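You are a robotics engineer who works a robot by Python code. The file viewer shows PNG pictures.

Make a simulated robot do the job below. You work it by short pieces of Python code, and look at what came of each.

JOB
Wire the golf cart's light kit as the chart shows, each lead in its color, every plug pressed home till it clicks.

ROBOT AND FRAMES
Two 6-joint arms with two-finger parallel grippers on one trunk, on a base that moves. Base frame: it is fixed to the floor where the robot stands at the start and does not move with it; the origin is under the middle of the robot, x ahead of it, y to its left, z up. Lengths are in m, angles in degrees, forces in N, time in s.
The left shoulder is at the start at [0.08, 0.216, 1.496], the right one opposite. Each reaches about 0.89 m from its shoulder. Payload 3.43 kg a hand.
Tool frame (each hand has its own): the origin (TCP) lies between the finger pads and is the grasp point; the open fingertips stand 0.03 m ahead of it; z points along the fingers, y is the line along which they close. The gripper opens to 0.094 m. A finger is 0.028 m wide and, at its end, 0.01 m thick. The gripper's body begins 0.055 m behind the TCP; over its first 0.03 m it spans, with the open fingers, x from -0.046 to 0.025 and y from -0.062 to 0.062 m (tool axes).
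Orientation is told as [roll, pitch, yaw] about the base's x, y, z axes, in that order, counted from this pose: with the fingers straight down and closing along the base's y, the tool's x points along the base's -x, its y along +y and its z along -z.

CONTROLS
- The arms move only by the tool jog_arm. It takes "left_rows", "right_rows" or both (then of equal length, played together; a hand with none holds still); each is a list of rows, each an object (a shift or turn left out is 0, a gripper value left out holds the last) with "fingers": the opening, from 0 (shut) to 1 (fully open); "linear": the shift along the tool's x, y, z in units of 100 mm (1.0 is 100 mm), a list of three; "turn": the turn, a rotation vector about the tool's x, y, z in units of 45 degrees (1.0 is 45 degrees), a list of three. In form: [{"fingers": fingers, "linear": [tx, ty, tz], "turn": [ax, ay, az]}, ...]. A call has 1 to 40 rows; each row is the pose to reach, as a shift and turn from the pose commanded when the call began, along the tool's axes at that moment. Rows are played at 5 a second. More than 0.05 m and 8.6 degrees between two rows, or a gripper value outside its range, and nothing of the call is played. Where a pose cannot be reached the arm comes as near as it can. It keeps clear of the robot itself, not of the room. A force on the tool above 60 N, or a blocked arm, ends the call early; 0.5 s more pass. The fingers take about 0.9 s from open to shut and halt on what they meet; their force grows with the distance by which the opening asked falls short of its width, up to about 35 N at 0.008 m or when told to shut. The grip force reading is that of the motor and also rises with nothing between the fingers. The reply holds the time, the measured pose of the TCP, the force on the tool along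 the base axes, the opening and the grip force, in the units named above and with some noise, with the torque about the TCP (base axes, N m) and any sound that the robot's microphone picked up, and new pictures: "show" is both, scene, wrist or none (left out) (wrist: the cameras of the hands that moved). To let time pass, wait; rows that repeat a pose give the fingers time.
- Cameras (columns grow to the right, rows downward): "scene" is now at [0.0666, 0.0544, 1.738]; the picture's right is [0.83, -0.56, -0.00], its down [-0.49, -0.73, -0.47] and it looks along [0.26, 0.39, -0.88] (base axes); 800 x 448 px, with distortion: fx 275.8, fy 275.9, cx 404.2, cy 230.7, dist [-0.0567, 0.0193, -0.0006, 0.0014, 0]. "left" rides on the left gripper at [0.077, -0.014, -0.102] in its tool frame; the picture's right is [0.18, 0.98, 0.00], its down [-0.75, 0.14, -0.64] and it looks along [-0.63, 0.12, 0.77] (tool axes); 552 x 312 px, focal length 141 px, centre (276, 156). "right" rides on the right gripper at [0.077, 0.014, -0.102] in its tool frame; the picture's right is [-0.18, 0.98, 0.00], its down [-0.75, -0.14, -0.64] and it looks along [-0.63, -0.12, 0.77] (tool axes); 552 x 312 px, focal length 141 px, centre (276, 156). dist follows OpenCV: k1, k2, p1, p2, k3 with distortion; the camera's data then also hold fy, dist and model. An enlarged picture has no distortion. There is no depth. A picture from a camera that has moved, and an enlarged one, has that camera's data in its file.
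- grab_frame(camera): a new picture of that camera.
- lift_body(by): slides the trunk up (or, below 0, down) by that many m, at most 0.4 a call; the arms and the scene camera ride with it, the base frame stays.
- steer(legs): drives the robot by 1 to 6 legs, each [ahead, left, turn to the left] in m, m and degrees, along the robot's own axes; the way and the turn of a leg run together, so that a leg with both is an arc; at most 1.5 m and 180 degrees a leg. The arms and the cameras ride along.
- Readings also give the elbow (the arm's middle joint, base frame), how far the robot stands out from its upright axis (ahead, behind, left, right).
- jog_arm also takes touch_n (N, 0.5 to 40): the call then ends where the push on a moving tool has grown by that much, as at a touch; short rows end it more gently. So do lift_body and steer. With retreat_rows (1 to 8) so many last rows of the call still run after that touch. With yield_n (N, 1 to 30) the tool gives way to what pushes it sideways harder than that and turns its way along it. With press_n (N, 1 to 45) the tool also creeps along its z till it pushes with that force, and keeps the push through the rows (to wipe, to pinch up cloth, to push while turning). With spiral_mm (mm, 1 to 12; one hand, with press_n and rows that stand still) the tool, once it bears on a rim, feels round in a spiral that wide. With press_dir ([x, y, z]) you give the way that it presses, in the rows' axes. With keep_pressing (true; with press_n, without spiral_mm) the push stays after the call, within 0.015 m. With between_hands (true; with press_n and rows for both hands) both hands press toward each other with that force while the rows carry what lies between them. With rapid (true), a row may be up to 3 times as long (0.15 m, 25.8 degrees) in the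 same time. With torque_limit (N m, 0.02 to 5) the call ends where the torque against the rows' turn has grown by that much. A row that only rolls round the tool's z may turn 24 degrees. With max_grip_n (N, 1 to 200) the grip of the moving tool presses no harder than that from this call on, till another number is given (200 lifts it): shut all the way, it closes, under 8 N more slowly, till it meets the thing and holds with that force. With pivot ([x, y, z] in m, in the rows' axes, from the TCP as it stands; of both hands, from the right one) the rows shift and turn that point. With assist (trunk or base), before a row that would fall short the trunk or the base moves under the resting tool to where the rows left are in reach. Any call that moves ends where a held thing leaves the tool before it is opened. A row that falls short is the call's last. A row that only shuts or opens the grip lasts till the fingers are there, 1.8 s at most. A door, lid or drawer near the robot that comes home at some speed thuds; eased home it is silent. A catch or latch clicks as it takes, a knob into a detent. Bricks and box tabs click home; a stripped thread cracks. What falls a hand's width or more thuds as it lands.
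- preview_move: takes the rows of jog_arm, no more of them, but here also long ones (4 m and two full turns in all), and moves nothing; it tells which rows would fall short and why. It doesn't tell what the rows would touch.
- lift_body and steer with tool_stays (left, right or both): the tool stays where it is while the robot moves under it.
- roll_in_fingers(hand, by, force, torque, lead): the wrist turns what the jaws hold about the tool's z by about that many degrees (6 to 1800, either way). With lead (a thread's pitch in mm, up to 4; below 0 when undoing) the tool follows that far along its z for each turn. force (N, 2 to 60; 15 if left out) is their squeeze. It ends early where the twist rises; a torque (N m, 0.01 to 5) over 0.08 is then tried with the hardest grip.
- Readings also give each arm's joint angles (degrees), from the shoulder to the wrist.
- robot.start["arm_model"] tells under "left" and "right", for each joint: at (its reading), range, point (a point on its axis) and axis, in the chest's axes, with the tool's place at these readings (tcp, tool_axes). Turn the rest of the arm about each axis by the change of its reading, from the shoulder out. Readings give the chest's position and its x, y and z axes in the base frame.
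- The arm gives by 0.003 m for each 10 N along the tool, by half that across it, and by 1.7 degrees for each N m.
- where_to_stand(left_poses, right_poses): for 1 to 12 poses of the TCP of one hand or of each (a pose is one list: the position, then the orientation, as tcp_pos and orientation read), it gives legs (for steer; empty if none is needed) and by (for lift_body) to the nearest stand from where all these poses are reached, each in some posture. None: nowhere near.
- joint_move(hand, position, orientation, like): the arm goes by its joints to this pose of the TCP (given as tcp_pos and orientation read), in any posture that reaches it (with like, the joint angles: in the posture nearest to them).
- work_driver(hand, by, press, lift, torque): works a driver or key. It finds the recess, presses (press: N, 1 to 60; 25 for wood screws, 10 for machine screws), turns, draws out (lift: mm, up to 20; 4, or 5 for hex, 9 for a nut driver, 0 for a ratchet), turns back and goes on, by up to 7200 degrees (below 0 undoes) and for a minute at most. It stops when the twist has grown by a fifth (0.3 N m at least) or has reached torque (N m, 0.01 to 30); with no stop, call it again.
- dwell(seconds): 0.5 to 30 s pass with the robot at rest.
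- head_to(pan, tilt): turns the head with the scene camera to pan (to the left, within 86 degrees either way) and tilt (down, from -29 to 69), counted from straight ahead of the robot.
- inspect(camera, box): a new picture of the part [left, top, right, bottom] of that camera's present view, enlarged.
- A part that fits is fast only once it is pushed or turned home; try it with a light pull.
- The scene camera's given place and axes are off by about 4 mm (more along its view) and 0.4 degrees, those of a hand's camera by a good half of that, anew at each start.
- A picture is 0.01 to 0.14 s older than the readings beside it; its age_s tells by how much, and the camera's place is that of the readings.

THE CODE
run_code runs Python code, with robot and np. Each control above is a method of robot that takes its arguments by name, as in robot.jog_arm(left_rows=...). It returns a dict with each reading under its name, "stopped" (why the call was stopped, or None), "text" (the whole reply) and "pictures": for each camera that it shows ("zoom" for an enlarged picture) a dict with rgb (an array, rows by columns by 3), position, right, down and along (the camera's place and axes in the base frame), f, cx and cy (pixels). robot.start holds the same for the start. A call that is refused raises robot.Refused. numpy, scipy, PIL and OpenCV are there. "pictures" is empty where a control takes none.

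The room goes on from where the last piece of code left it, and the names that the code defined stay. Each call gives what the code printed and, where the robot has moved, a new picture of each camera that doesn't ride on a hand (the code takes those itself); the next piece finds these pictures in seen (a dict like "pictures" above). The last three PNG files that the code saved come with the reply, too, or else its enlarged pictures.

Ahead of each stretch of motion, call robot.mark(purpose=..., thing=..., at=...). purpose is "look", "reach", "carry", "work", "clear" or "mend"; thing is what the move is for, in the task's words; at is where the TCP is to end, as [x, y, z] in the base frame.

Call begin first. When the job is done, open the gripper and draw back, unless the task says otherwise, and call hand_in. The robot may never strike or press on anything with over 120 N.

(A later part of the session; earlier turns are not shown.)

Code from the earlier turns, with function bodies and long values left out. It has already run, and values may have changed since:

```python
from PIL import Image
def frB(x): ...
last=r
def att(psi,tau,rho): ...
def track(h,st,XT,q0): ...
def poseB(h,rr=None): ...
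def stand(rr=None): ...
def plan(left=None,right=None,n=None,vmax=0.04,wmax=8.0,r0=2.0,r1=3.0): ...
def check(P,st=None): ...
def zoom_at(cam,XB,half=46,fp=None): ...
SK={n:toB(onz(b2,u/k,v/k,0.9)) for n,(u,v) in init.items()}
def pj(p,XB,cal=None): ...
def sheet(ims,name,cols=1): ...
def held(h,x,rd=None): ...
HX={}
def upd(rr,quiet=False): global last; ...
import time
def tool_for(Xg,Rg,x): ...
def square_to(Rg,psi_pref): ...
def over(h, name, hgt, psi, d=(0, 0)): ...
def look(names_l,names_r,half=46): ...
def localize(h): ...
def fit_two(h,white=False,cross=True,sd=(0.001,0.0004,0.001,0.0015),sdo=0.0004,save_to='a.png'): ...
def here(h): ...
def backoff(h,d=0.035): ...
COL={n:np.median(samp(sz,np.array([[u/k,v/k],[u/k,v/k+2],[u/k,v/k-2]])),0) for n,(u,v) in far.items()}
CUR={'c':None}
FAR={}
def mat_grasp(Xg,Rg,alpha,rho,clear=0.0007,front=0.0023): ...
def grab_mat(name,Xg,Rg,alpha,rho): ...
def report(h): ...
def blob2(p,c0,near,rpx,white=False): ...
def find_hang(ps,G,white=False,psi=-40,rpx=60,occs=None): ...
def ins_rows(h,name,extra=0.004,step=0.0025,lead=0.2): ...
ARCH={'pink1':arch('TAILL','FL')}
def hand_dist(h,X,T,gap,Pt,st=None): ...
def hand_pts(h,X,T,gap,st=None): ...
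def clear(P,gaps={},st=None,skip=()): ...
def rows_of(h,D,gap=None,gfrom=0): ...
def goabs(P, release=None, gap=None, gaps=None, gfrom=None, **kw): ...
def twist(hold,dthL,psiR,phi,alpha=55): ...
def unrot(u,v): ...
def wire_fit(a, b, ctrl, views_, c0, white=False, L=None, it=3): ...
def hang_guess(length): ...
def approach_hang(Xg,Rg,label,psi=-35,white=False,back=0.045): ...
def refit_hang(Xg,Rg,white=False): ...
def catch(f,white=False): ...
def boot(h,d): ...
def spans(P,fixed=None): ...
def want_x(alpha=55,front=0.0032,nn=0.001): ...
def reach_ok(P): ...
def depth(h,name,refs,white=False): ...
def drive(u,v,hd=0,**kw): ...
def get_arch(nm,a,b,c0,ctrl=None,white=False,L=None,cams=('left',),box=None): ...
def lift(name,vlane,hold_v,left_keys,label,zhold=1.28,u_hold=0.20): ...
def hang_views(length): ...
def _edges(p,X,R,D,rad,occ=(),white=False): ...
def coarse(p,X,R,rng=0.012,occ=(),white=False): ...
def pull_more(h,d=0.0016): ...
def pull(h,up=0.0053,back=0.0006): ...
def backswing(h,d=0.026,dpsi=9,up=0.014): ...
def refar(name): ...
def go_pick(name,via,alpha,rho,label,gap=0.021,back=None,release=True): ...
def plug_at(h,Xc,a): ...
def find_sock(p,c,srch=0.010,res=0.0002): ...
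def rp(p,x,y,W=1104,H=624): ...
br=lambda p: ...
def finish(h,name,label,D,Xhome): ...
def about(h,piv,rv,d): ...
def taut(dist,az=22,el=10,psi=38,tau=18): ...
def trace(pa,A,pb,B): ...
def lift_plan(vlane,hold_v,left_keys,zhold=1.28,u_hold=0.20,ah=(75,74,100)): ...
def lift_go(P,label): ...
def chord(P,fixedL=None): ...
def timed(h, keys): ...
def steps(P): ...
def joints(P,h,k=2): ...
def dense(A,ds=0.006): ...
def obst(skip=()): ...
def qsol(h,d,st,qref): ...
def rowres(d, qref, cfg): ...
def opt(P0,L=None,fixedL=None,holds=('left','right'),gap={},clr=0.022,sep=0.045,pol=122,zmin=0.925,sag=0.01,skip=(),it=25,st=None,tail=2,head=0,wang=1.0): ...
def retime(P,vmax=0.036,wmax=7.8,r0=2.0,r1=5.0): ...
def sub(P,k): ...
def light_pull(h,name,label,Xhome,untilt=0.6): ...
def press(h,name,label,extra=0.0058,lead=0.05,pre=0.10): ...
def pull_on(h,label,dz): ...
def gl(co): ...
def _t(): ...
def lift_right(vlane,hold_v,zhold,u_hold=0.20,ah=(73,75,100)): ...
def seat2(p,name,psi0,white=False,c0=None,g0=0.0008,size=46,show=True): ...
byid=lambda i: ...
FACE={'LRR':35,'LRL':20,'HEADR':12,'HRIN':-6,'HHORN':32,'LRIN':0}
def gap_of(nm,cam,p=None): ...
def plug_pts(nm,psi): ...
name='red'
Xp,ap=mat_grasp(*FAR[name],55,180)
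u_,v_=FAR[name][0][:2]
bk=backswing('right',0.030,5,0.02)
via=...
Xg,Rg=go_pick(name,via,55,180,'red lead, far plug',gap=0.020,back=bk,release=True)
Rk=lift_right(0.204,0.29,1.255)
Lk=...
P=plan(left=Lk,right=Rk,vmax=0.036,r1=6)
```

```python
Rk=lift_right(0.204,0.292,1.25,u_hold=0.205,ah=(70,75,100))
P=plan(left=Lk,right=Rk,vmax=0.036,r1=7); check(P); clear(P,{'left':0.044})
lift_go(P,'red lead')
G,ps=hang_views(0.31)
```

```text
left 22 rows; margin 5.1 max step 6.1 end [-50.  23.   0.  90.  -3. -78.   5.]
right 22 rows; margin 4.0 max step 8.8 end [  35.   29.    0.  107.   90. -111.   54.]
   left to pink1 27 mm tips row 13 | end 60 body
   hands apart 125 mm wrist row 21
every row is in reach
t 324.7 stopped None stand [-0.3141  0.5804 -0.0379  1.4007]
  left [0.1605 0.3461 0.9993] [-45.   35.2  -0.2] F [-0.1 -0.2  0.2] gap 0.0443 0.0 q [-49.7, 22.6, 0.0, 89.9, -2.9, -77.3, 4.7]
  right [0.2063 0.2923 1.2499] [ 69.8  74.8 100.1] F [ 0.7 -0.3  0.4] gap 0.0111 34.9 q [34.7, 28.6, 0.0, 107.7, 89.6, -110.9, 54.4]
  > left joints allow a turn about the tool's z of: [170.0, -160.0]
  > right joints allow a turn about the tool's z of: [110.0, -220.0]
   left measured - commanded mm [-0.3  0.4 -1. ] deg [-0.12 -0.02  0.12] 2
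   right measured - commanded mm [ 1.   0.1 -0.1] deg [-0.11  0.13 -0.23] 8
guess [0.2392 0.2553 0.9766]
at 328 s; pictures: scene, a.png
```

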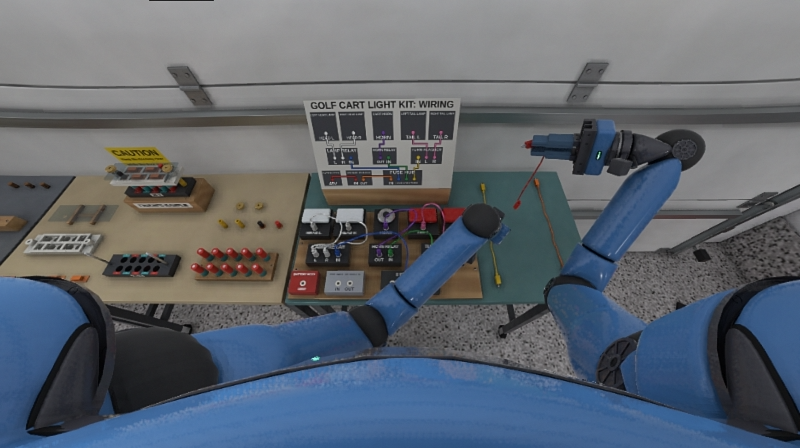

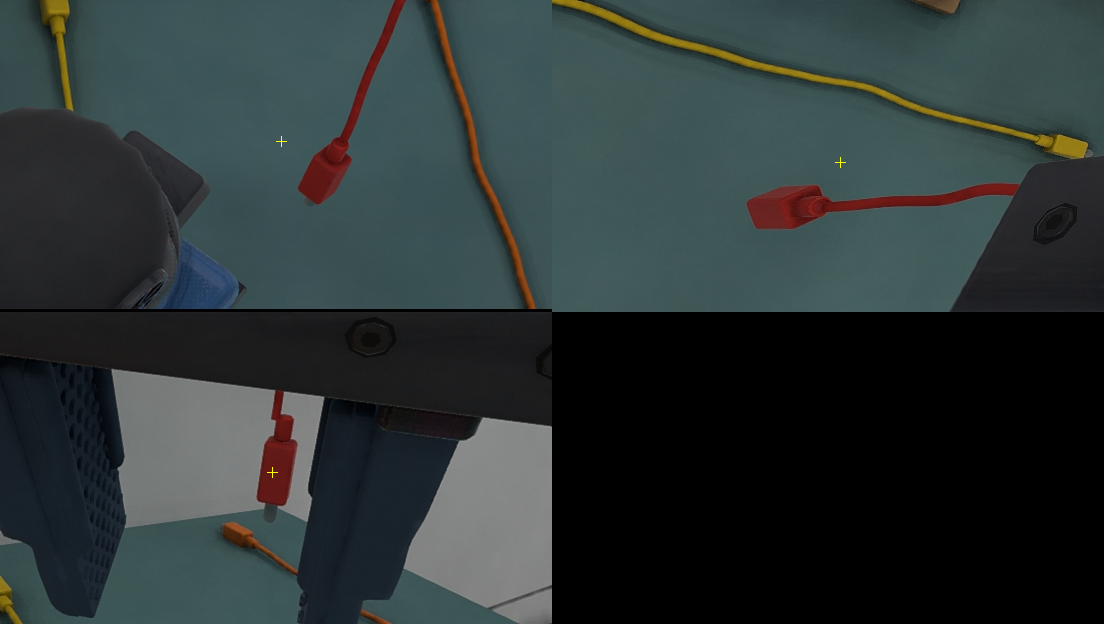

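```python
def swing(n=4,dt=0.25):
    out=[]
    for i in range(n):
        p=zoom_at('scene',G,34); out.append(np.round(blob2(p,CUR['c'],pj(p,G),150,False),1).tolist()); time.sleep(dt)
    return out
print(swing())
upd(robot.dwell(seconds=2.0))
print(swing())
G,ps=hang_views(0.31)
```

```text
[[410.0, 210.4], [405.0, 208.0], [405.0, 208.1], [405.0, 208.0]]
t 332.3 stopped None stand [-0.3141  0.5804 -0.0379  1.4007]
  left [0.1605 0.346  0.9993] [-44.9  35.2  -0.2] F [ 0.1  0.3 -0.6] gap 0.0443 0.0 q [-49.7, 22.6, 0.0, 89.9, -2.9, -77.3, 4.7]
  right [0.2064 0.2922 1.2499] [ 69.8  74.8 100.1] F [-0.1 -0.6 -0.3] gap 0.0111 34.6 q [34.7, 28.7, 0.0, 107.7, 89.6, -110.9, 54.4]
[[400.4, 205.1], [400.6, 204.9], [400.4, 205.2], [400.6, 205.1]]
guess [0.2393 0.2552 0.9766]
at 332 s; pictures: scene, a.png
```

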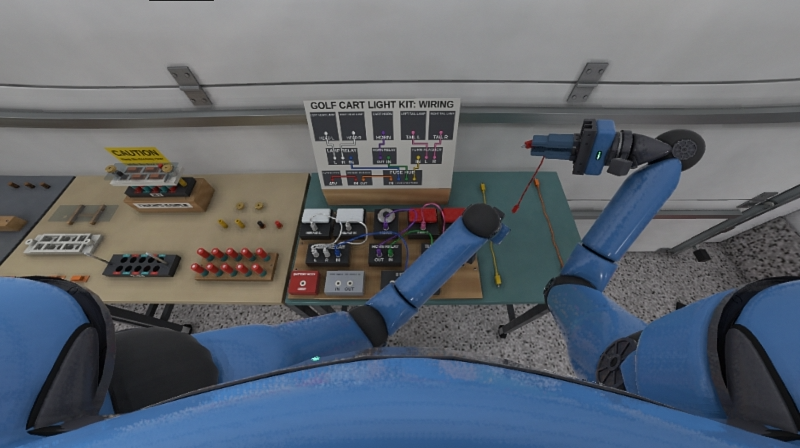

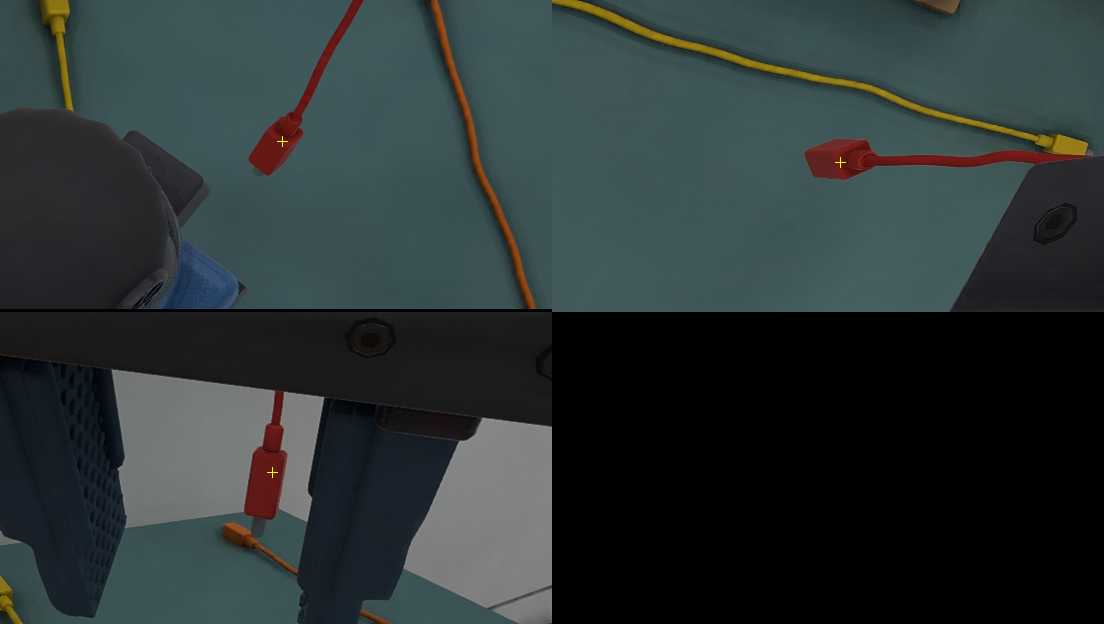

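```python
Xg,Rg=find_hang(ps,G,rpx=70)
assert np.linalg.norm(Xg-G)<0.02
def apart_at(Xg,Rg,psi):
    Xp,Tp=tool_for(Xg,square_to(Rg,psi),want_x()); Xr,Tr=poseB('right'); return hand_dist('left',Xp,Tp,0.044,hand_pts('right',Xr,Tr,0.011)),np.round(track('left',stand(),[(Xp,Tp)],last['left_joint angles']))
d_,q_=apart_at(Xg,Rg,-40); print(d_,q_); assert d_[0]>0.028 and q_[0,0]>-54
f=approach_hang(Xg,Rg,'red lead, hanging plug',psi=-40)
```

```text
blob [0.2405 0.2568 0.9729] [0.4 0.3 0.2]
plug [0.2408 0.2561 0.9713] axis [ 0.026  0.013 -1.   ] face -47.9 n [75, 66, 100] rms 0.26 off [1.  0.1 0.2 0.6]
plug [0.2408 0.2561 0.9713] axis [ 0.026  0.013 -1.   ] face -47.9 n [75, 67, 100] rms 0.26 off [1.  0.1 0.2 0.6]
plug [0.2406 0.2562 0.9715] axis [ 0.029  0.012 -1.   ] face -47.3 n [75, 65, 101] rms 0.27 off [0.8 0.1 0.3 0.4]
(np.float64(0.04968931938051431), 'forearm') [[-50.  40.   0.  59.  -3. -63.   2.]]
[0.2276 0.2693 0.9944] [-44.9281  35.6722   2.8871]
left 6 rows; margin 38.6 max step 7.8 end [-50.  40.   0.  59.  -3. -63.   2.]
   hands apart 50 mm forearm row 5
t 333.9 stopped None stand [-0.3141  0.5804 -0.0379  1.4007]
  left [0.227  0.2696 0.9945] [-45.   35.5   3.1] F [ 0.5  0.2 -0.3] gap 0.0443 0.0 q [-49.5, 40.2, 0.0, 59.1, -2.8, -63.9, 1.8]
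  right [0.2063 0.2921 1.2499] [ 69.8  74.8 100.1] F [ 0.7  1.  -0.4] gap 0.0111 35.1 q [34.7, 28.6, 0.0, 107.7, 89.6, -110.9, 54.4]
  > left joints allow a turn about the tool's z of: [170.0, -170.0]
   left measured - commanded mm [-0.1  0.2  0.3] deg [ 0.13  0.02 -0.15] 3
plug [0.2413 0.2568 0.9723] axis [ 0.03   0.018 -0.999] face -49.2 n [99] rms 0.54 off []
plug in tool mm [-2.6  1.3 29.3] slant 54.9
at 334 s; pictures: scene, b.png, a.png
```

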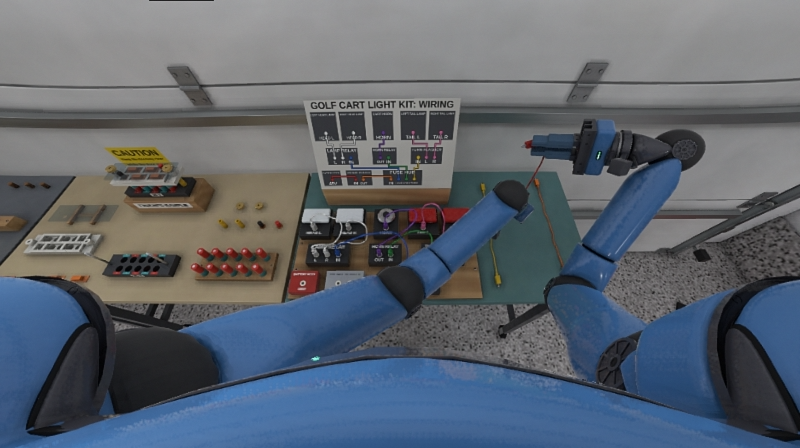

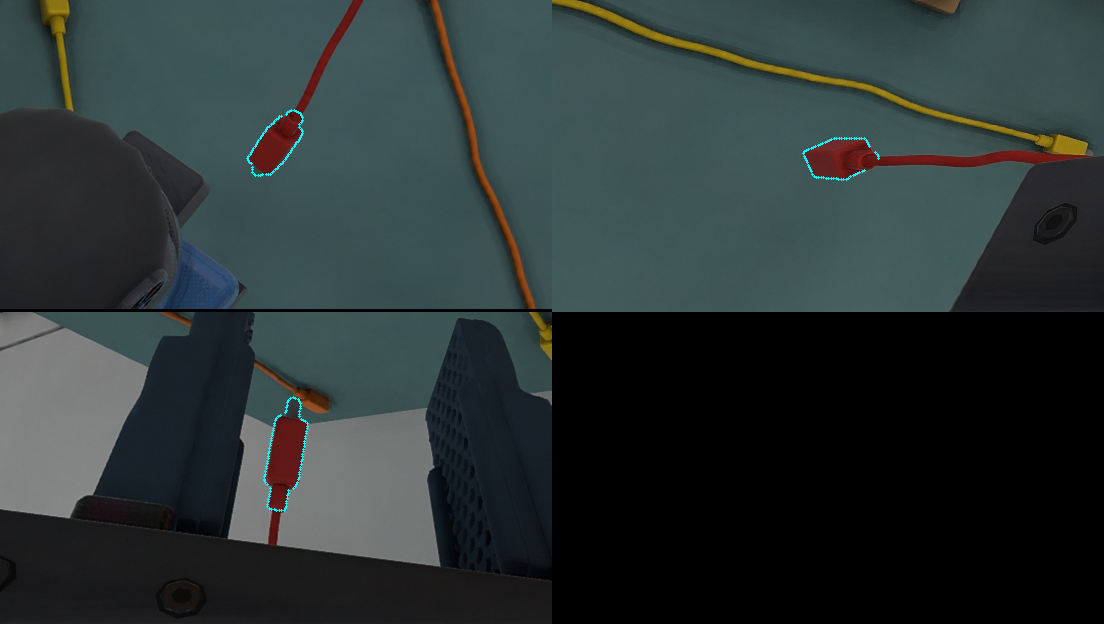

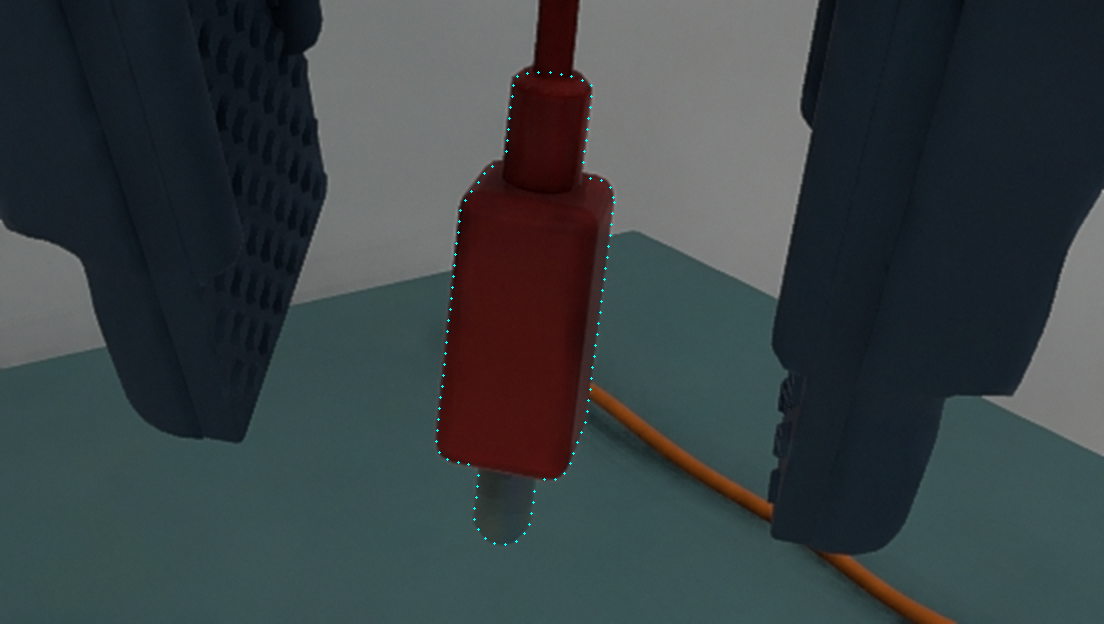

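```python
f=refit_hang(f[0],f[1]); print(catch(f)); print(np.round(HX['left']*1000,2))
Lk=[(5,(0.25,0.36,1.055),(-40,40,1)),(12,(0.215,0.52,1.125),(-28,44,0))]
Rk=[(5,(0.125,0.285,1.195),(60,72,75)),(12,(0.085,0.335,1.12),(52,56,18))]
P0={'left':timed('left',Lk),'right':timed('right',Rk)}; check(P0); chord(P0)
ARCH['chart']=np.array([[0.322,v,z] for v in np.arange(0.38,0.62,0.012) for z in np.arange(0.98,1.16,0.012)])
Po=opt(P0,L=(0.195,0.24),tail=1,sag=0.04,it=10,pol=125,clr=0.03,sep=0.042); del ARCH['chart']
P=retime(Po,r1=4); check(P); clear(P); chord(P); steps(P); print(reach_ok(P)); print(np.round(np.c_[P['left'],P['right']],3))
```

```text
plug [0.2412 0.2569 0.9724] axis [ 0.029  0.02  -0.999] face -48.9 n [98] rms 0.52 off []
plug in tool mm [-2.6  1.3 29. ] slant 54.8
t 334.8 stopped None stand [-0.3141  0.5804 -0.0379  1.4007]
  left [0.2278 0.2692 0.9945] [-45.   35.5   3.1] F [0.1 0.1 0.7] gap 0.011 34.7 q [-49.4, 40.2, 0.0, 59.0, -2.7, -63.9, 1.7]
  right [0.2064 0.2922 1.2499] [ 69.8  74.8 100.1] F [-0.5  0.1 -0.4] gap 0.0111 34.9 q [34.7, 28.7, 0.0, 107.7, 89.6, -110.9, 54.4]
  > left joints allow a turn about the tool's z of: [170.0, -170.0]
   left measured - commanded mm [-0.2 -0.4 -0.3] deg [ 0.08  0.02 -0.12] 4
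in hand [-1.39  0.21 28.79 54.82] from [-1.66  0.   29.37 54.91] n 28 rms 0.41
left plug front clear of fingertips mm 2.85 tip edge middle at n 0.44
True
[-1.39  0.21 28.79 54.82]
left 12 rows; margin 21.9 max step 6.9 end [-33.  17.   0. 120.  -3. -93.   3.]
right 12 rows; margin 1.8 max step 11.6 end [  37.   -3.    0.  138.   64. -113.  -32.]
   chord (mm, from boot axis, azimuth +left) [(239, 90, -70), (220, 95, -66), (204, 103, -59), (195, 112, -51), (191, 120, -43), (188, 128, -35), (187, 134, -22), (189, 133, -6), (194, 128, 5), (200, 120, 9), (205, 114, 11), (208, 112, 11)]
opt cost 14.4 worst [0.0, 0.0, 0.0, 0.0, 0.0, 0.0, 0.0, 0.0, 0.0, 0.2, 0.0, 0.0, 0.0, 0.0, 0.0, 0.0, 0.0, 0.0, 0.1, 0.0, 0.1, 0.1, 0.0, 0.0]
left 14 rows; margin 21.9 max step 6.7 end [-33.  17.   0. 120.  -3. -93.   3.]
right 14 rows; margin 2.2 max step 9.3 end [  37.   -3.    0.  138.   64. -113.  -32.]
   hands apart 41 mm forearm row 1
   chord (mm, from boot axis, azimuth +left) [(245, 89, -72), (230, 96, -71), (214, 104, -67), (202, 112, -60), (196, 119, -50), (194, 123, -39), (195, 125, -28), (195, 125, -18), (194, 125, -8), (195, 123, 1), (199, 119, 7), (203, 115, 10), (206, 113, 11), (208, 112, 11)]
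   left path 0.295 steps mm [10, 22, 29, 28, 27, 27, 26, 26, 27, 27, 22, 14, 8, 3] deg [1, 2, 3, 2, 2, 2, 2, 2, 2, 1, 1, 1, 0, 0]
   right path 0.194 steps mm [8, 18, 25, 27, 26, 24, 21, 17, 12, 8, 5, 2, 1, 1] deg [3, 6, 7, 7, 7, 7, 7, 7, 7, 7, 7, 5, 3, 1]
every row is in reach
True
[[  0.23    0.278   0.998 -44.547  36.34    2.902   0.2     0.294   1.246  68.316  75.005  97.557]
 [  0.235   0.299   1.005 -43.422  38.095   2.544   0.186   0.297   1.236  65.375  75.124  91.747]
 [  0.242   0.324   1.016 -41.804  39.848   2.084   0.165   0.302   1.222  62.456  74.465  84.161]
 [  0.249   0.348   1.03  -40.018  40.933   1.641   0.144   0.308   1.207  60.093  73.285  76.546]
 [  0.255   0.37    1.043 -38.221  41.639   1.229   0.125   0.315   1.191  58.065  71.782  68.938]
 [  0.258   0.393   1.058 -36.456  42.149   0.863   0.108   0.322   1.176  56.207  70.105  61.323]
 [  0.258   0.414   1.072 -34.763  42.569   0.564   0.094   0.329   1.16   54.508  68.299  53.704]
 [  0.254   0.436   1.085 -33.173  42.938   0.341   0.086   0.334   1.147  53.076  66.395  46.106]
 [  0.246   0.459   1.097 -31.675  43.254   0.185   0.084   0.337   1.136  51.639  64.532  38.451]
 [  0.236   0.481   1.108 -30.296  43.534   0.09    0.084   0.338   1.128  50.699  62.399  30.982]
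 [  0.227   0.499   1.116 -29.221  43.752   0.041   0.085   0.338   1.123  50.718  59.976  24.959]
 [  0.22    0.511   1.121 -28.543  43.889   0.017   0.085   0.336   1.121  51.326  57.868  21.102]
 [  0.216   0.517   1.124 -28.147  43.97    0.005   0.085   0.335   1.12   51.811  56.512  18.84 ]
 [  0.215   0.52    1.125 -28.     44.      0.      0.085   0.335   1.12   52.     56.     18.   ]]
at 335 s; pictures: scene, a.png, b.png
```

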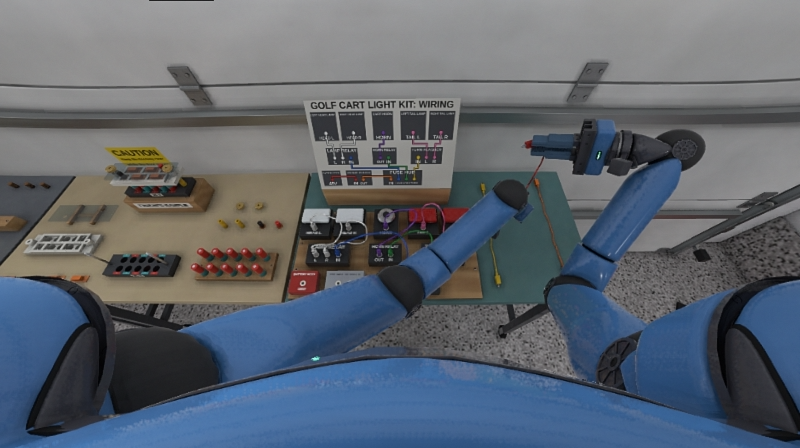

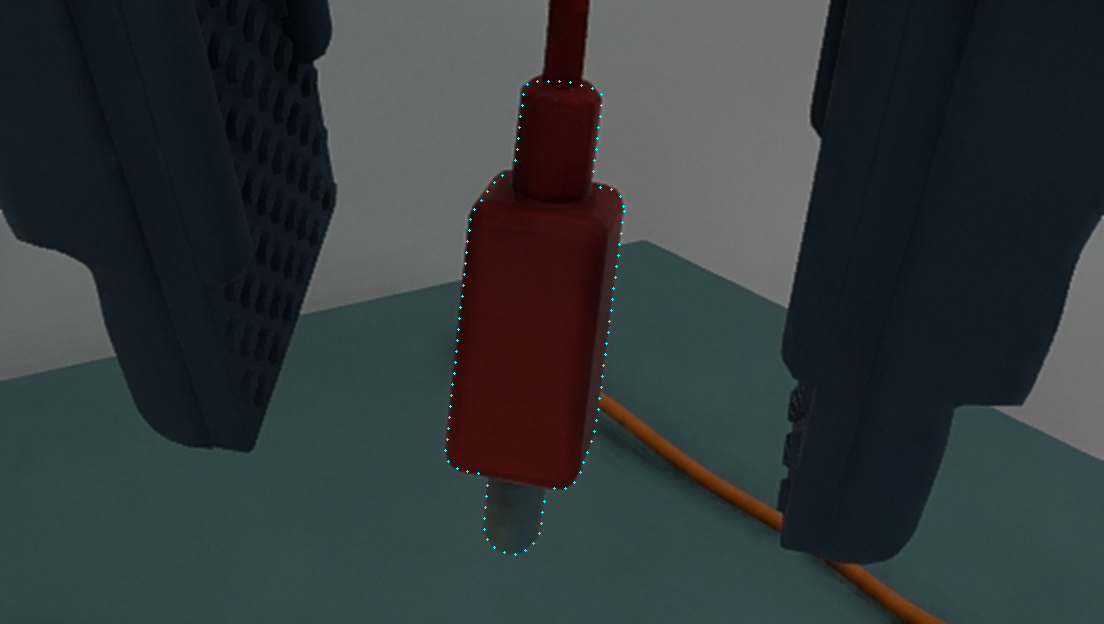

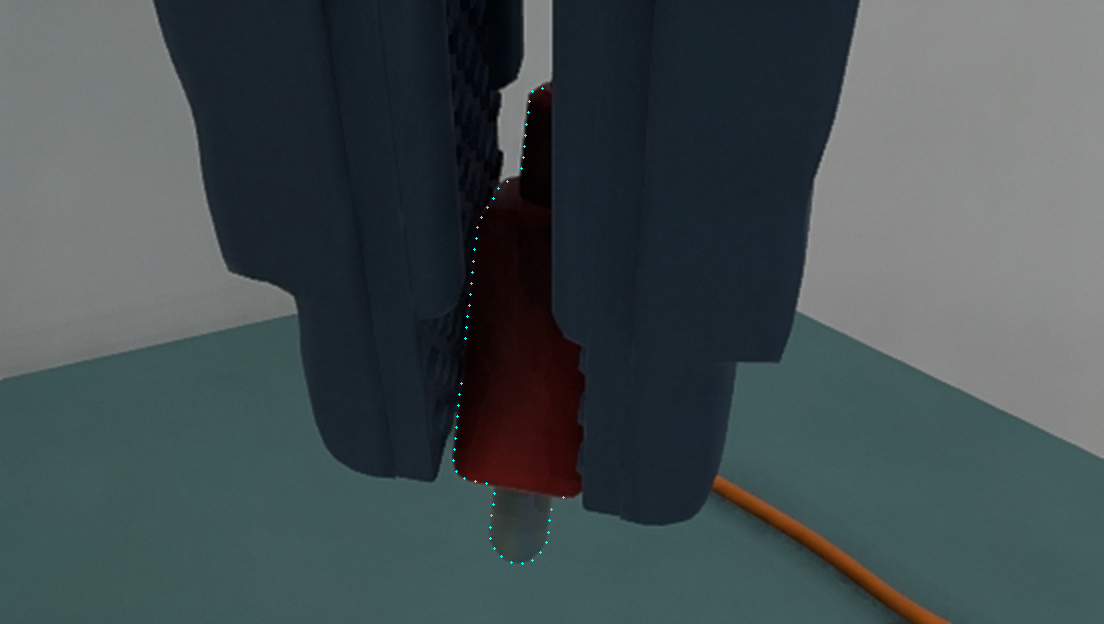

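```python
n=len(Po['right']); w=np.clip((np.arange(n)-(n-5))/4,0,1)[:,None]**2
P=retime({'left':Po['left'],'right':Po['right']+w*np.array([0,0,0,-2,4,3])},r1=4); check(P); clear(P); assert reach_ok(P)
robot.mark(purpose='carry',thing='red lead to BATTERY FEED 48V',at=frB(P['left'][-1,:3]).tolist())
goabs(P)
s_=zoom_at('scene',np.array([0.15,0.43,1.09]),80); q=zoom_at('right',held('right',HX['right'])[0],120)
sheet([Image.fromarray(s_['rgb']).resize((1104,618)),br(q)],'a.png',1)
```

```text
left 13 rows; margin 21.9 max step 6.8 end [-33.  17.   0. 120.  -3. -93.   3.]
right 13 rows; margin 4.9 max step 9.6 end [  39.   -5.    0.  137.   66. -109.  -31.]
   hands apart 41 mm forearm row 1
every row is in reach
t 337.8 stopped None stand [-0.3141  0.5806 -0.0379  1.4007]
  left [0.2156 0.5197 1.1258] [-28.5  43.8  -0.2] F [ 0.1 -0.6  0.3] gap 0.011 34.8 q [-32.7, 17.4, 0.0, 119.9, -3.0, -93.7, 3.2]
  right [0.0862 0.3361 1.12  ] [50.  59.9 20.7] F [ 0.2  0.6 -0.2] gap 0.0111 35.1 q [38.8, -5.3, 0.0, 137.5, 66.1, -108.9, -30.7]
  > left joints allow a turn about the tool's z of: [170.0, -160.0]
  > right joints allow a turn about the tool's z of: [200.0, -140.0]
   left measured - commanded mm [ 0.3 -0.2  0.7] deg [-0.03  0.22 -0.23] 5
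   right measured - commanded mm [1.1 0.9 0. ] deg [-0.22 -0.12  0.15] 9
at 338 s; pictures: scene, a.png
```

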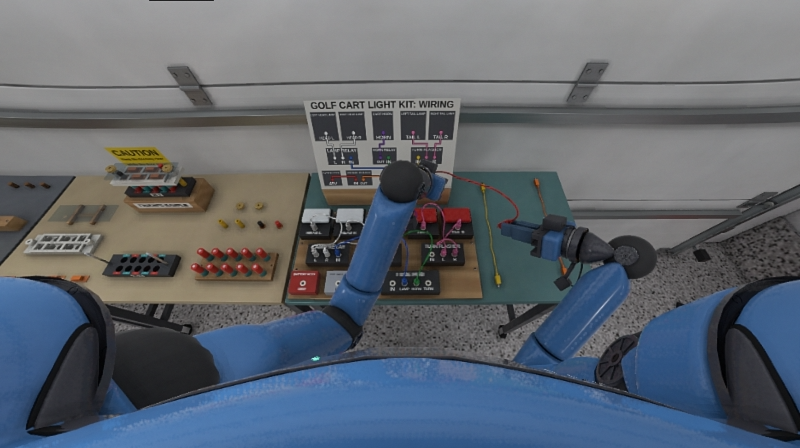

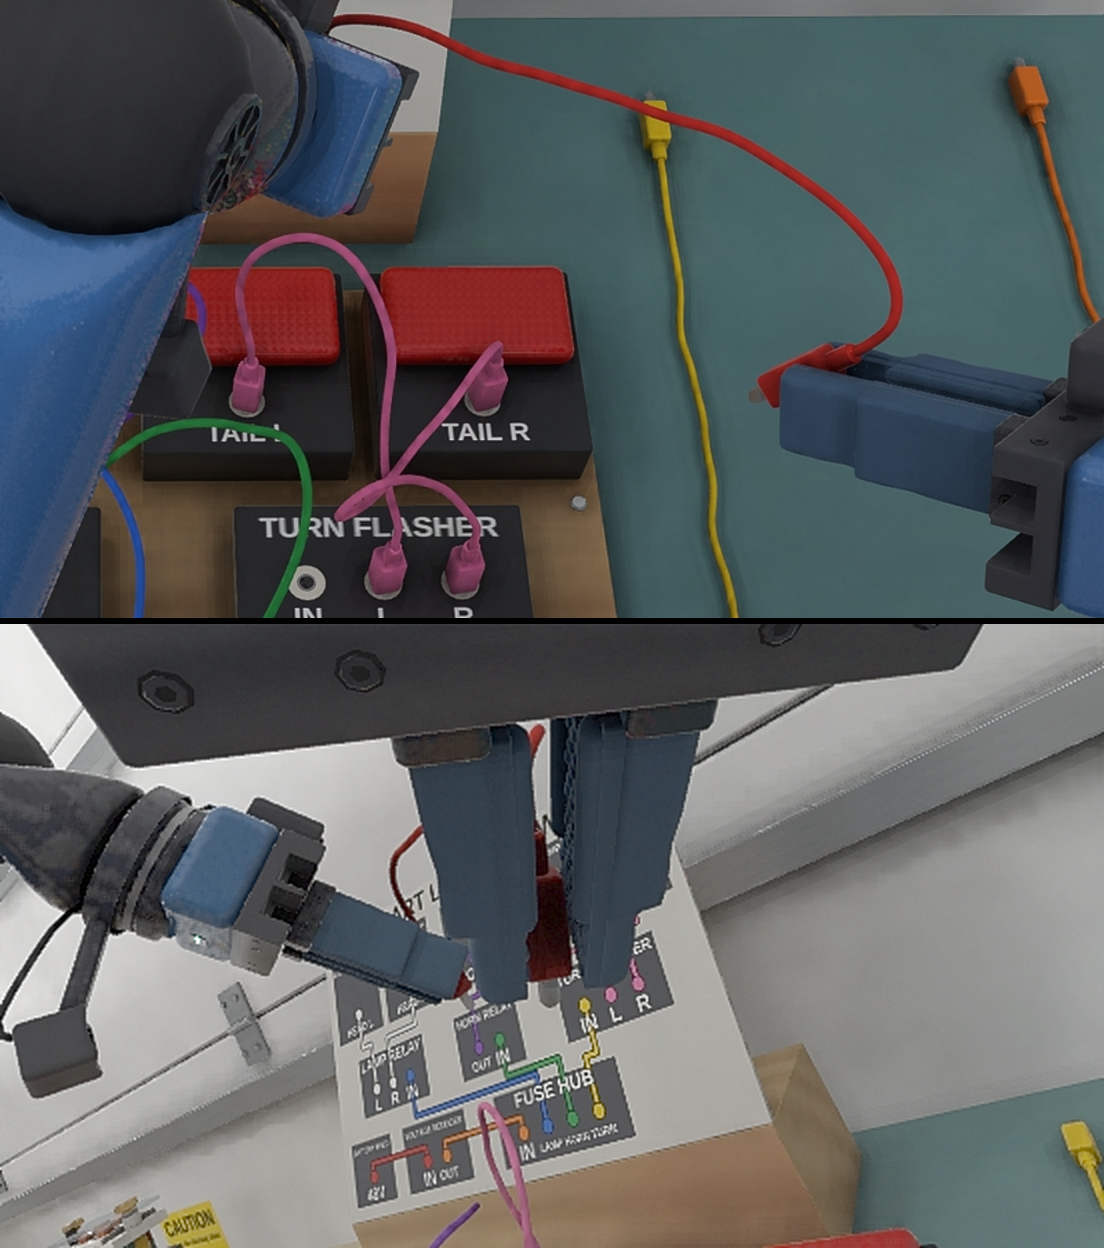

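```python
O=obst()
for h in ('left','right'):
    X,T=poseB(h); print(h,min(round(hand_dist(h,X+[0,d,0],T,0.011,O,(stand()[0],stand()[1]+d,stand()[2],stand()[3]))[0]*1000) for d in np.arange(0,0.15,0.01)))
robot.mark(purpose='carry',thing='red lead to BATTERY FEED 48V',at=frB(here('left')[:3]+[0,0.14,0]).tolist())
drive(-0.315,0.72)
S='BAT'
Lk=[(5,(0.14,0.775,1.085),(-20,42,0)),(9,(0.055,0.858,1.0),(-11,36,0)),(11,*over('left',S,0.028,-8,(0.004,-0.003))),(13,*over('left',S,0.010,-8))]
Rk=[(5,(0.045,0.585,1.075),(52,50,8)),(9,(0.008,0.66,1.0),(50,39,1)),(13,*over('right',(0.015,0.695,0.925),0.0,48))]
P0={'left':timed('left',Lk),'right':timed('right',Rk)}; check(P0); chord(P0)
Po=opt(P0,L=(0.18,0.235),tail=3,sag=0.03,it=8,pol=120,clr=0.03,sep=0.042)
P=retime(Po,r1=4); check(P); clear(P); chord(P); steps(P); print(reach_ok(P)); print(np.round(np.c_[P['left'],P['right']],3))
```

```text
left 55
right 78
t 339.8 stopped None stand [-0.3144  0.7215 -0.0144  1.3996]
  left [0.215  0.6606 1.126 ] [-28.5  43.8  -0.2] F [-0.2 -0.5  0.1] gap 0.011 35.0 q [-32.6, 17.5, 0.0, 119.9, -2.9, -93.7, 3.1]
  right [0.085  0.475  1.1195] [50.1 59.9 20.9] F [ 0.1  0.6 -0.5] gap 0.0111 35.0 q [38.8, -5.3, 0.0, 137.5, 66.1, -108.9, -30.7]
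left 13 rows; margin 4.7 max step 6.1 end [-16. -34.   0. 136.  -5. -68.   8.]
right 13 rows; margin 0.3 max step 9.7 end [-28. -28.   0. 138.  11. -77. -19.]
   chord (mm, from boot axis, azimuth +left) [(207, 115, 14), (204, 113, 13), (201, 110, 13), (197, 107, 13), (193, 104, 14), (190, 101, 16), (186, 97, 18), (183, 94, 21), (184, 94, 25), (187, 96, 30), (188, 97, 33), (187, 97, 34), (187, 98, 34)]
opt cost 14.8 worst [0.0, 0.0, 0.0, 0.0, 0.0, 0.0, 0.0, 0.0, 0.0, 0.0, 0.1, 0.0, 0.0, 0.0, 0.0, 0.0, 0.0, 0.0, 0.0, 0.0, 0.0, 0.0, 0.0, 0.0]
left 13 rows; margin 5.9 max step 5.6 end [-16. -34.   0. 136.  -5. -68.   8.]
right 13 rows; margin 5.9 max step 8.7 end [-28. -28.   0. 138.  11. -77. -19.]
   hands apart 121 mm body row 12
   chord (mm, from boot axis, azimuth +left) [(207, 115, 15), (202, 113, 16), (197, 110, 17), (192, 108, 18), (189, 105, 20), (187, 102, 22), (186, 100, 24), (186, 98, 27), (187, 97, 29), (188, 97, 31), (188, 97, 33), (187, 98, 34), (187, 98, 34)]
   left path 0.351 steps mm [12, 27, 35, 35, 35, 35, 35, 35, 35, 30, 22, 13, 5] deg [1, 2, 2, 2, 2, 2, 2, 2, 2, 2, 1, 0, 0]
   right path 0.269 steps mm [10, 23, 29, 29, 28, 27, 26, 25, 24, 21, 15, 9, 3] deg [1, 3, 4, 4, 3, 3, 3, 3, 3, 3, 2, 1, 0]
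every row is in reach
True
[[  0.208   0.67    1.122 -27.713  43.524  -0.221   0.083   0.483   1.114  50.389  59.228  19.913]
 [  0.193   0.69    1.111 -26.024  42.95   -0.189   0.078   0.502   1.102  51.015  57.681  17.805]
 [  0.174   0.715   1.098 -23.854  42.187  -0.15    0.071   0.526   1.086  51.743  55.684  15.179]
 [  0.155   0.74    1.084 -21.665  41.37   -0.116   0.064   0.549   1.07   52.331  53.642  12.672]
 [  0.135   0.764   1.068 -19.456  40.491  -0.086   0.057   0.571   1.054  52.728  51.535  10.315]
 [  0.115   0.787   1.052 -17.234  39.552  -0.061   0.049   0.591   1.038  52.82   49.267   8.121]
 [  0.095   0.809   1.035 -15.013  38.562  -0.04    0.04    0.611   1.023  52.52   46.757   6.089]
 [  0.075   0.831   1.017 -12.814  37.539  -0.024   0.029   0.63    1.011  51.819  43.991   4.211]
 [  0.055   0.851   0.997 -10.686  36.515  -0.012   0.018   0.648   0.999  50.781  41.028   2.483]
 [  0.039   0.867   0.978  -8.963  35.666  -0.004   0.008   0.663   0.988  49.658  38.345   1.109]
 [  0.028   0.877   0.962  -7.994  35.18    0.      0.002   0.673   0.979  48.739  36.44    0.274]
 [  0.025   0.88    0.949  -8.011  35.188  -0.     -0.      0.676   0.972  48.178  35.565   0.065]
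 [  0.024   0.88    0.944  -8.     35.183   0.     -0.001   0.678   0.97   48.     35.304   0.   ]]
at 340 s; pictures: scene
```

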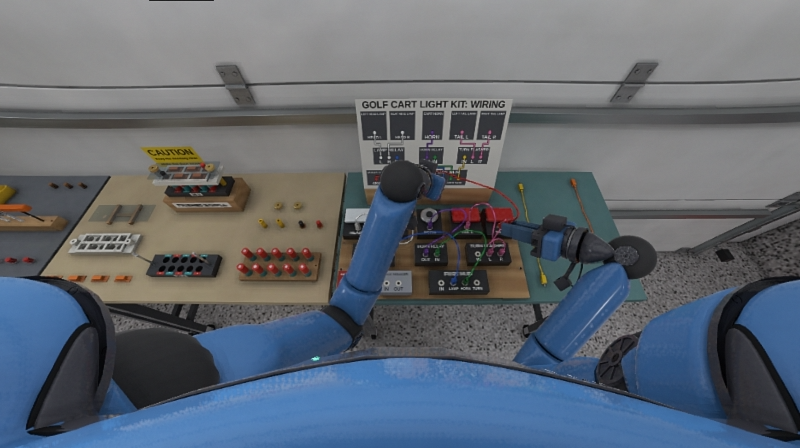

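```python
robot.mark(purpose='carry',thing='red lead to BATTERY FEED 48V',at=frB(P['left'][-1,:3]).tolist())
goabs(P)
look(['BAT','VIN+VOUT'],['VIN+VOUT','BAT']); localize('left'); localize('right')
HX['left'],_=fit_two('left',save_to='a.png'); report('left'); ins_rows('left','BAT')
s_=zoom_at('scene',np.array([0.06,0.78,0.96]),60); Image.fromarray(s_['rgb']).save('b.png')
```

```text
t 343.0 stopped None stand [-0.3148  0.72   -0.0198  1.4012]
  left [0.023  0.8784 0.9441] [-8.4 35.  -0.3] F [ 0.6 -0.5 -1.5] gap 0.011 35.4 q [-15.8, -33.8, 0.0, 136.5, -4.6, -68.0, 8.2]
  right [-0.0021  0.6784  0.9703] [47.8 35.5 -0.3] F [-0.7  0.3 -0.2] gap 0.0111 34.8 q [-29.3, -27.8, 0.0, 137.9, 10.9, -76.3, -18.3]
  > left joints allow a turn about the tool's z of: [180.0, -160.0]
  > right joints allow a turn about the tool's z of: [190.0, -150.0]
   left measured - commanded mm [-0.4 -1.   0. ] deg [-0.06  0.1  -0.07] 2
   right measured - commanded mm [-0.7  0.4  0.4] deg [ 0.01 -0.13  0.05] 2
left 442 [('BAT', [-0.1, -0.1], 0.96)]
left 443 [('VOUT', [0.2, 0.4], 0.93), ('VIN', [0.1, 0.2], 0.93)]
right 444 [('VOUT', [1.0, 1.1], 0.93), ('VIN', [1.0, 1.4], 0.93), ('BAT', [1.2, 1.7], 0.89)]
right 445 [('VIN', [1.0, 1.3], 0.93), ('BAT', [1.2, 1.8], 0.9)]
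left located: shift mm [-0.53  0.09  0.38] turn 0.02 n 3 rms 0.27
right located: shift mm [-0.29 -0.3  -0.6 ] turn 0.01 n 5 rms 0.15
left in hand [-1.32  0.23 28.57 54.59 -0.04  0.  ] n 36 28 rms 0.54
left plug front clear of fingertips mm 2.66 tip edge middle at n 0.25
tip over socket mm [-1.86 -1.88 10.59] axis [-0.007 -0.001 -1.   ]
at 343 s; pictures: scene, a.png, b.png
```

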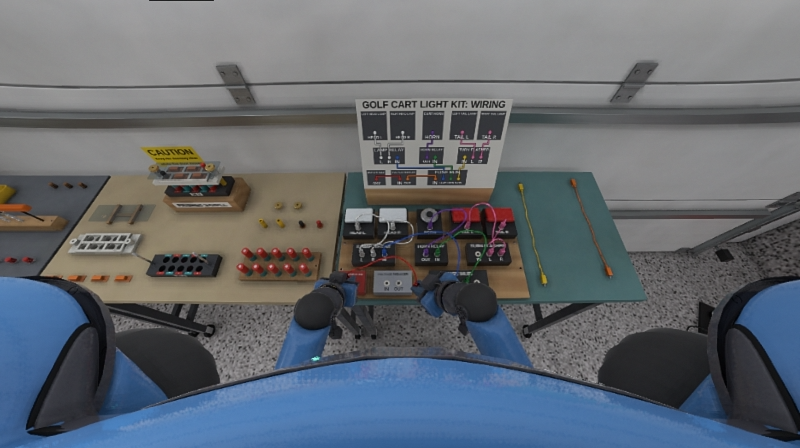

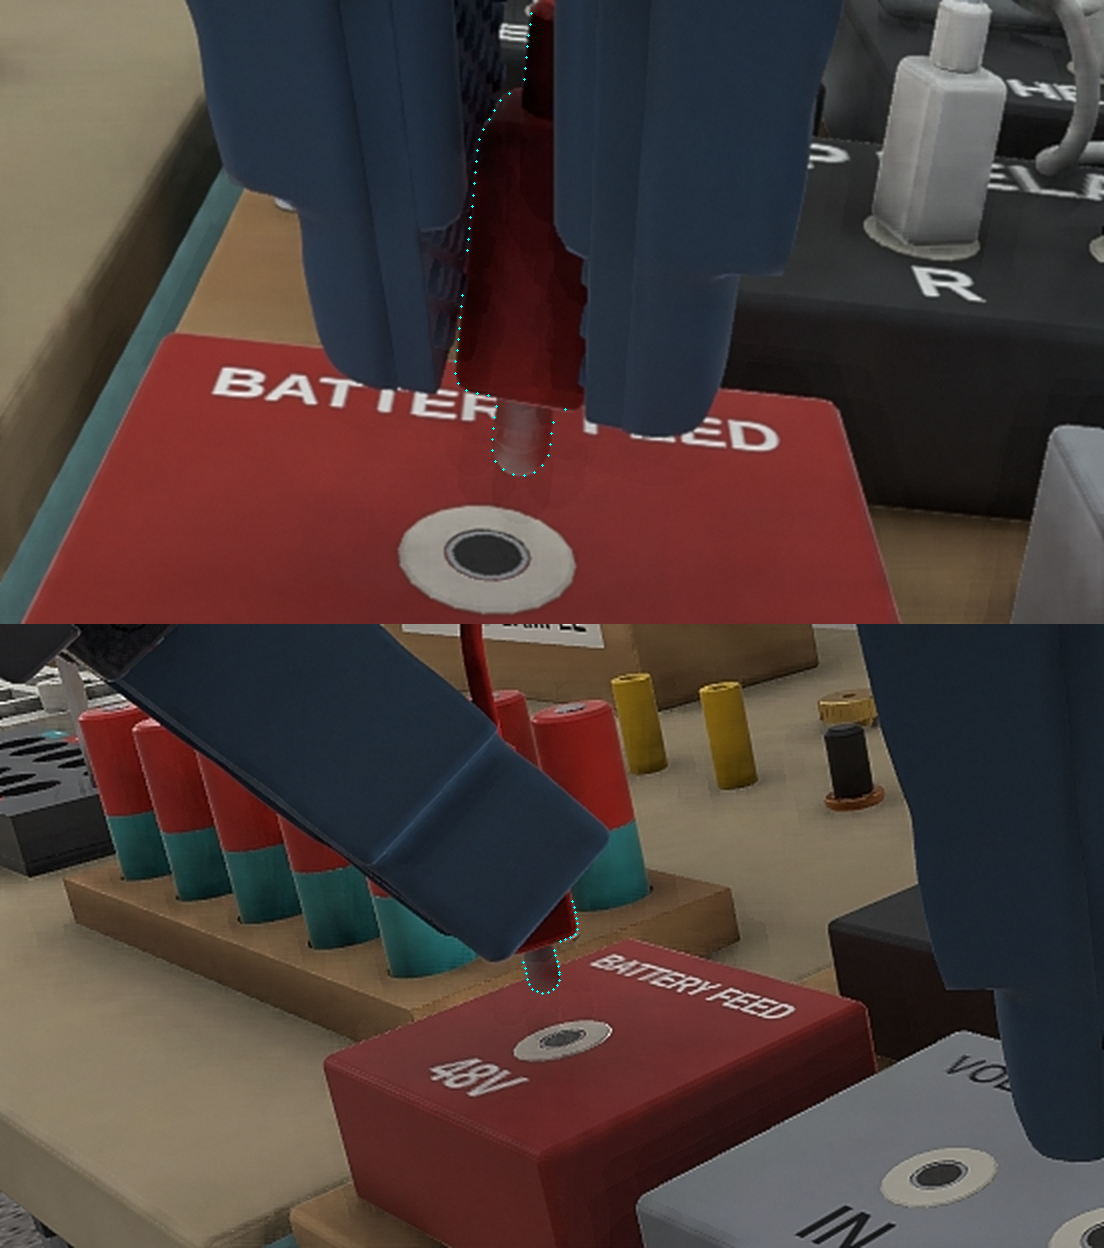

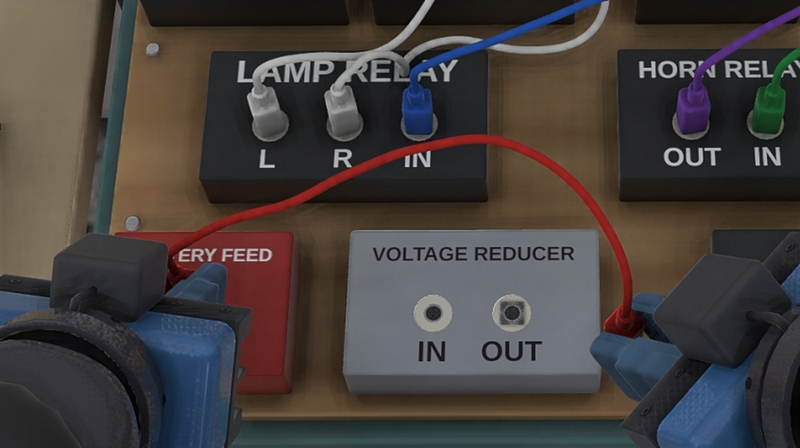

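```python
ok=press('left','BAT','red plug into BATTERY FEED 48V',extra=0.0058); print(ok)
depth('left','BAT',['VIN+VOUT'])
```

```text
tip over socket mm [-1.86 -1.88 10.59] axis [-0.007 -0.001 -1.   ]
t 345.3 stopped None stand [-0.3165  0.7207 -0.0253  1.4005]
  left [0.0239 0.88   0.9248] [-7.9 35.4  0.4] F [-3.8  0.  13.3] gap 0.011 34.4 q [-15.1, -33.9, 0.0, 132.6, -4.6, -63.6, 7.6]
  right [-0.0043  0.6782  0.9697] [47.9 35.6 -0.4] F [ 0.3 -0.5  0.4] gap 0.0111 34.4 q [-29.3, -27.8, 0.0, 137.8, 11.0, -76.2, -18.3]
  > left joints allow a turn about the tool's z of: [180.0, -160.0]
  > heard: snap
   left measured - commanded mm [-1.9 -1.1  7. ] deg [ 0.06 -0.62 -0.16] 3
from home mm [-0.67 -0.25  1.38]
t 346.2 stopped None stand [-0.3158  0.7203 -0.0325  1.3993]
  left [0.0241 0.8799 0.9248] [-7.9 35.5 -0.1] F [-0.7 -3.1 -3.7] gap 0.011 35.1 q [-15.1, -34.1, 0.0, 132.8, -4.6, -63.5, 8.0]
  right [-0.0021  0.6779  0.9698] [47.9 35.5 -0.2] F [-0.1  0.9  0. ] gap 0.0111 34.8 q [-29.3, -27.7, 0.0, 137.9, 11.0, -76.3, -18.3]
  > left joints allow a turn about the tool's z of: [180.0, -160.0]
   left measured - commanded mm [-1.  -1.3 -0. ] deg [-0.09  0.18  0.19] 4
after pull, from home mm [-0.39 -0.29  1.31]
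True
left located: shift mm [-0.15  0.38 -0.66] turn 0.01 n 2 rms 0.2
left in hand [-1.39  0.22 28.49 54.63  0.    0.  ] n 40 0 rms 0.82
BAT front face over socket mm [0.09 0.03 0.41]
at 346 s; pictures: scene, a.png
```

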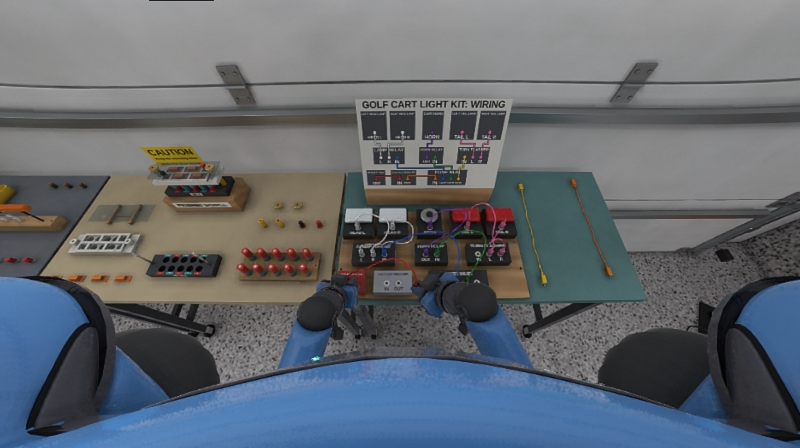

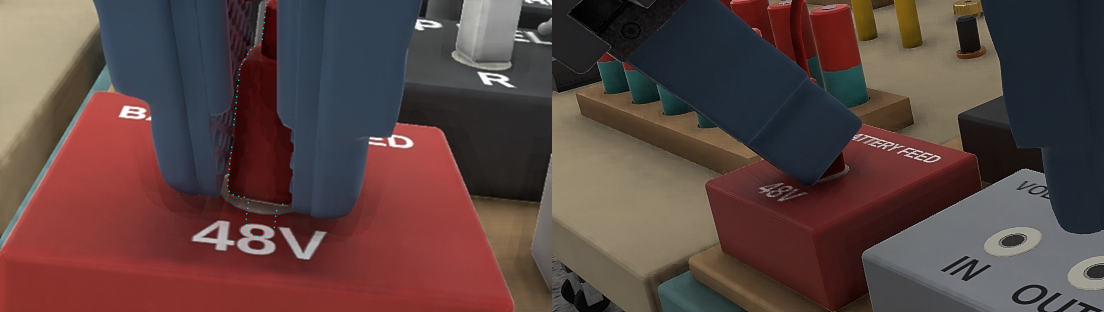

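```python
FACE['BAT']=-8; S='VIN'
ARCH['red']=np.array([SK['BAT']+[0,0,z] for z in (0.005,0.015,0.025,0.035,0.045)]+[[0.045,0.872,0.95],[0.052,0.86,0.968],[0.062,0.84,0.985],[0.075,0.81,1.0]])
Lk=[(3,*backoff('left',0.030)),(6,(0.02,0.918,0.985),(-13,38,0)),(12,(0.095,0.94,1.075),(-25,44,0))]
Xr_=here('right')
Rk=[(3,Xr_[:3]+[0,0.008,0],Xr_[3:]),(7,(0.003,0.725,0.968),(40,35.3,0)),(9,*over('right',S,0.022,34,(-0.014,-0.010))),(12,*over('right',S,0.010,31))]
P={'left':timed('left',Lk),'right':timed('right',Rk)}
check(P); clear(P,{'left':0.024}); spans(P,('left','BAT')); steps(P); joints(P,'left',1); print(reach_ok(P))
print([round(hand_dist('left',d[:3],att(*d[3:]),0.024,np.r_[dense(ARCH['red']),plug_pts('BAT',-8)])[0]*1000) for d in P['left']])
```

```text
left 12 rows; margin 0.7 max step 11.6 end [ 18. -14.   0. 145.  28. -96. -31.]
right 12 rows; margin 9.2 max step 7.0 end [-52. -15.   0. 125. -12. -76.  20.]
   left to red -3 mm tips row 0 | end 101 tips
   hands apart 114 mm body row 7
   boot to boot mm [190, 187, 183, 177, 168, 158, 147, 131, 118, 112, 107, 105]
   left path 0.203 steps mm [8, 12, 11, 14, 20, 18, 19, 25, 27, 24, 18, 7] deg [0, 0, 0, 1, 2, 2, 2, 3, 3, 3, 2, 1]
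   right path 0.099 steps mm [1, 3, 4, 6, 10, 12, 12, 16, 15, 9, 8, 4] deg [0, 0, 0, 1, 2, 3, 3, 3, 3, 1, 1, 0]
[[-16 -35   0 134  -5 -64   9]
 [-17 -36   0 137  -6 -65   9]
 [-16 -37   0 139  -5 -67   9]
 [-12 -37   0 140  -2 -68   3]
 [ -3 -37   0 142   5 -69  -8]
 [  5 -35   0 144  11 -72 -18]
 [  9 -33   0 145  15 -76 -23]
 [ 12 -29   0 146  19 -81 -27]
 [ 15 -24   0 146  23 -87 -29]
 [ 17 -19   0 146  25 -92 -30]
 [ 17 -15   0 146  27 -95 -30]
 [ 18 -14   0 145  28 -96 -31]]
every row is in reach
True
[-5, 2, 6, 8, 12, 26, 36, 49, 65, 83, 96, 101]
at 346 s; pictures: scene
```

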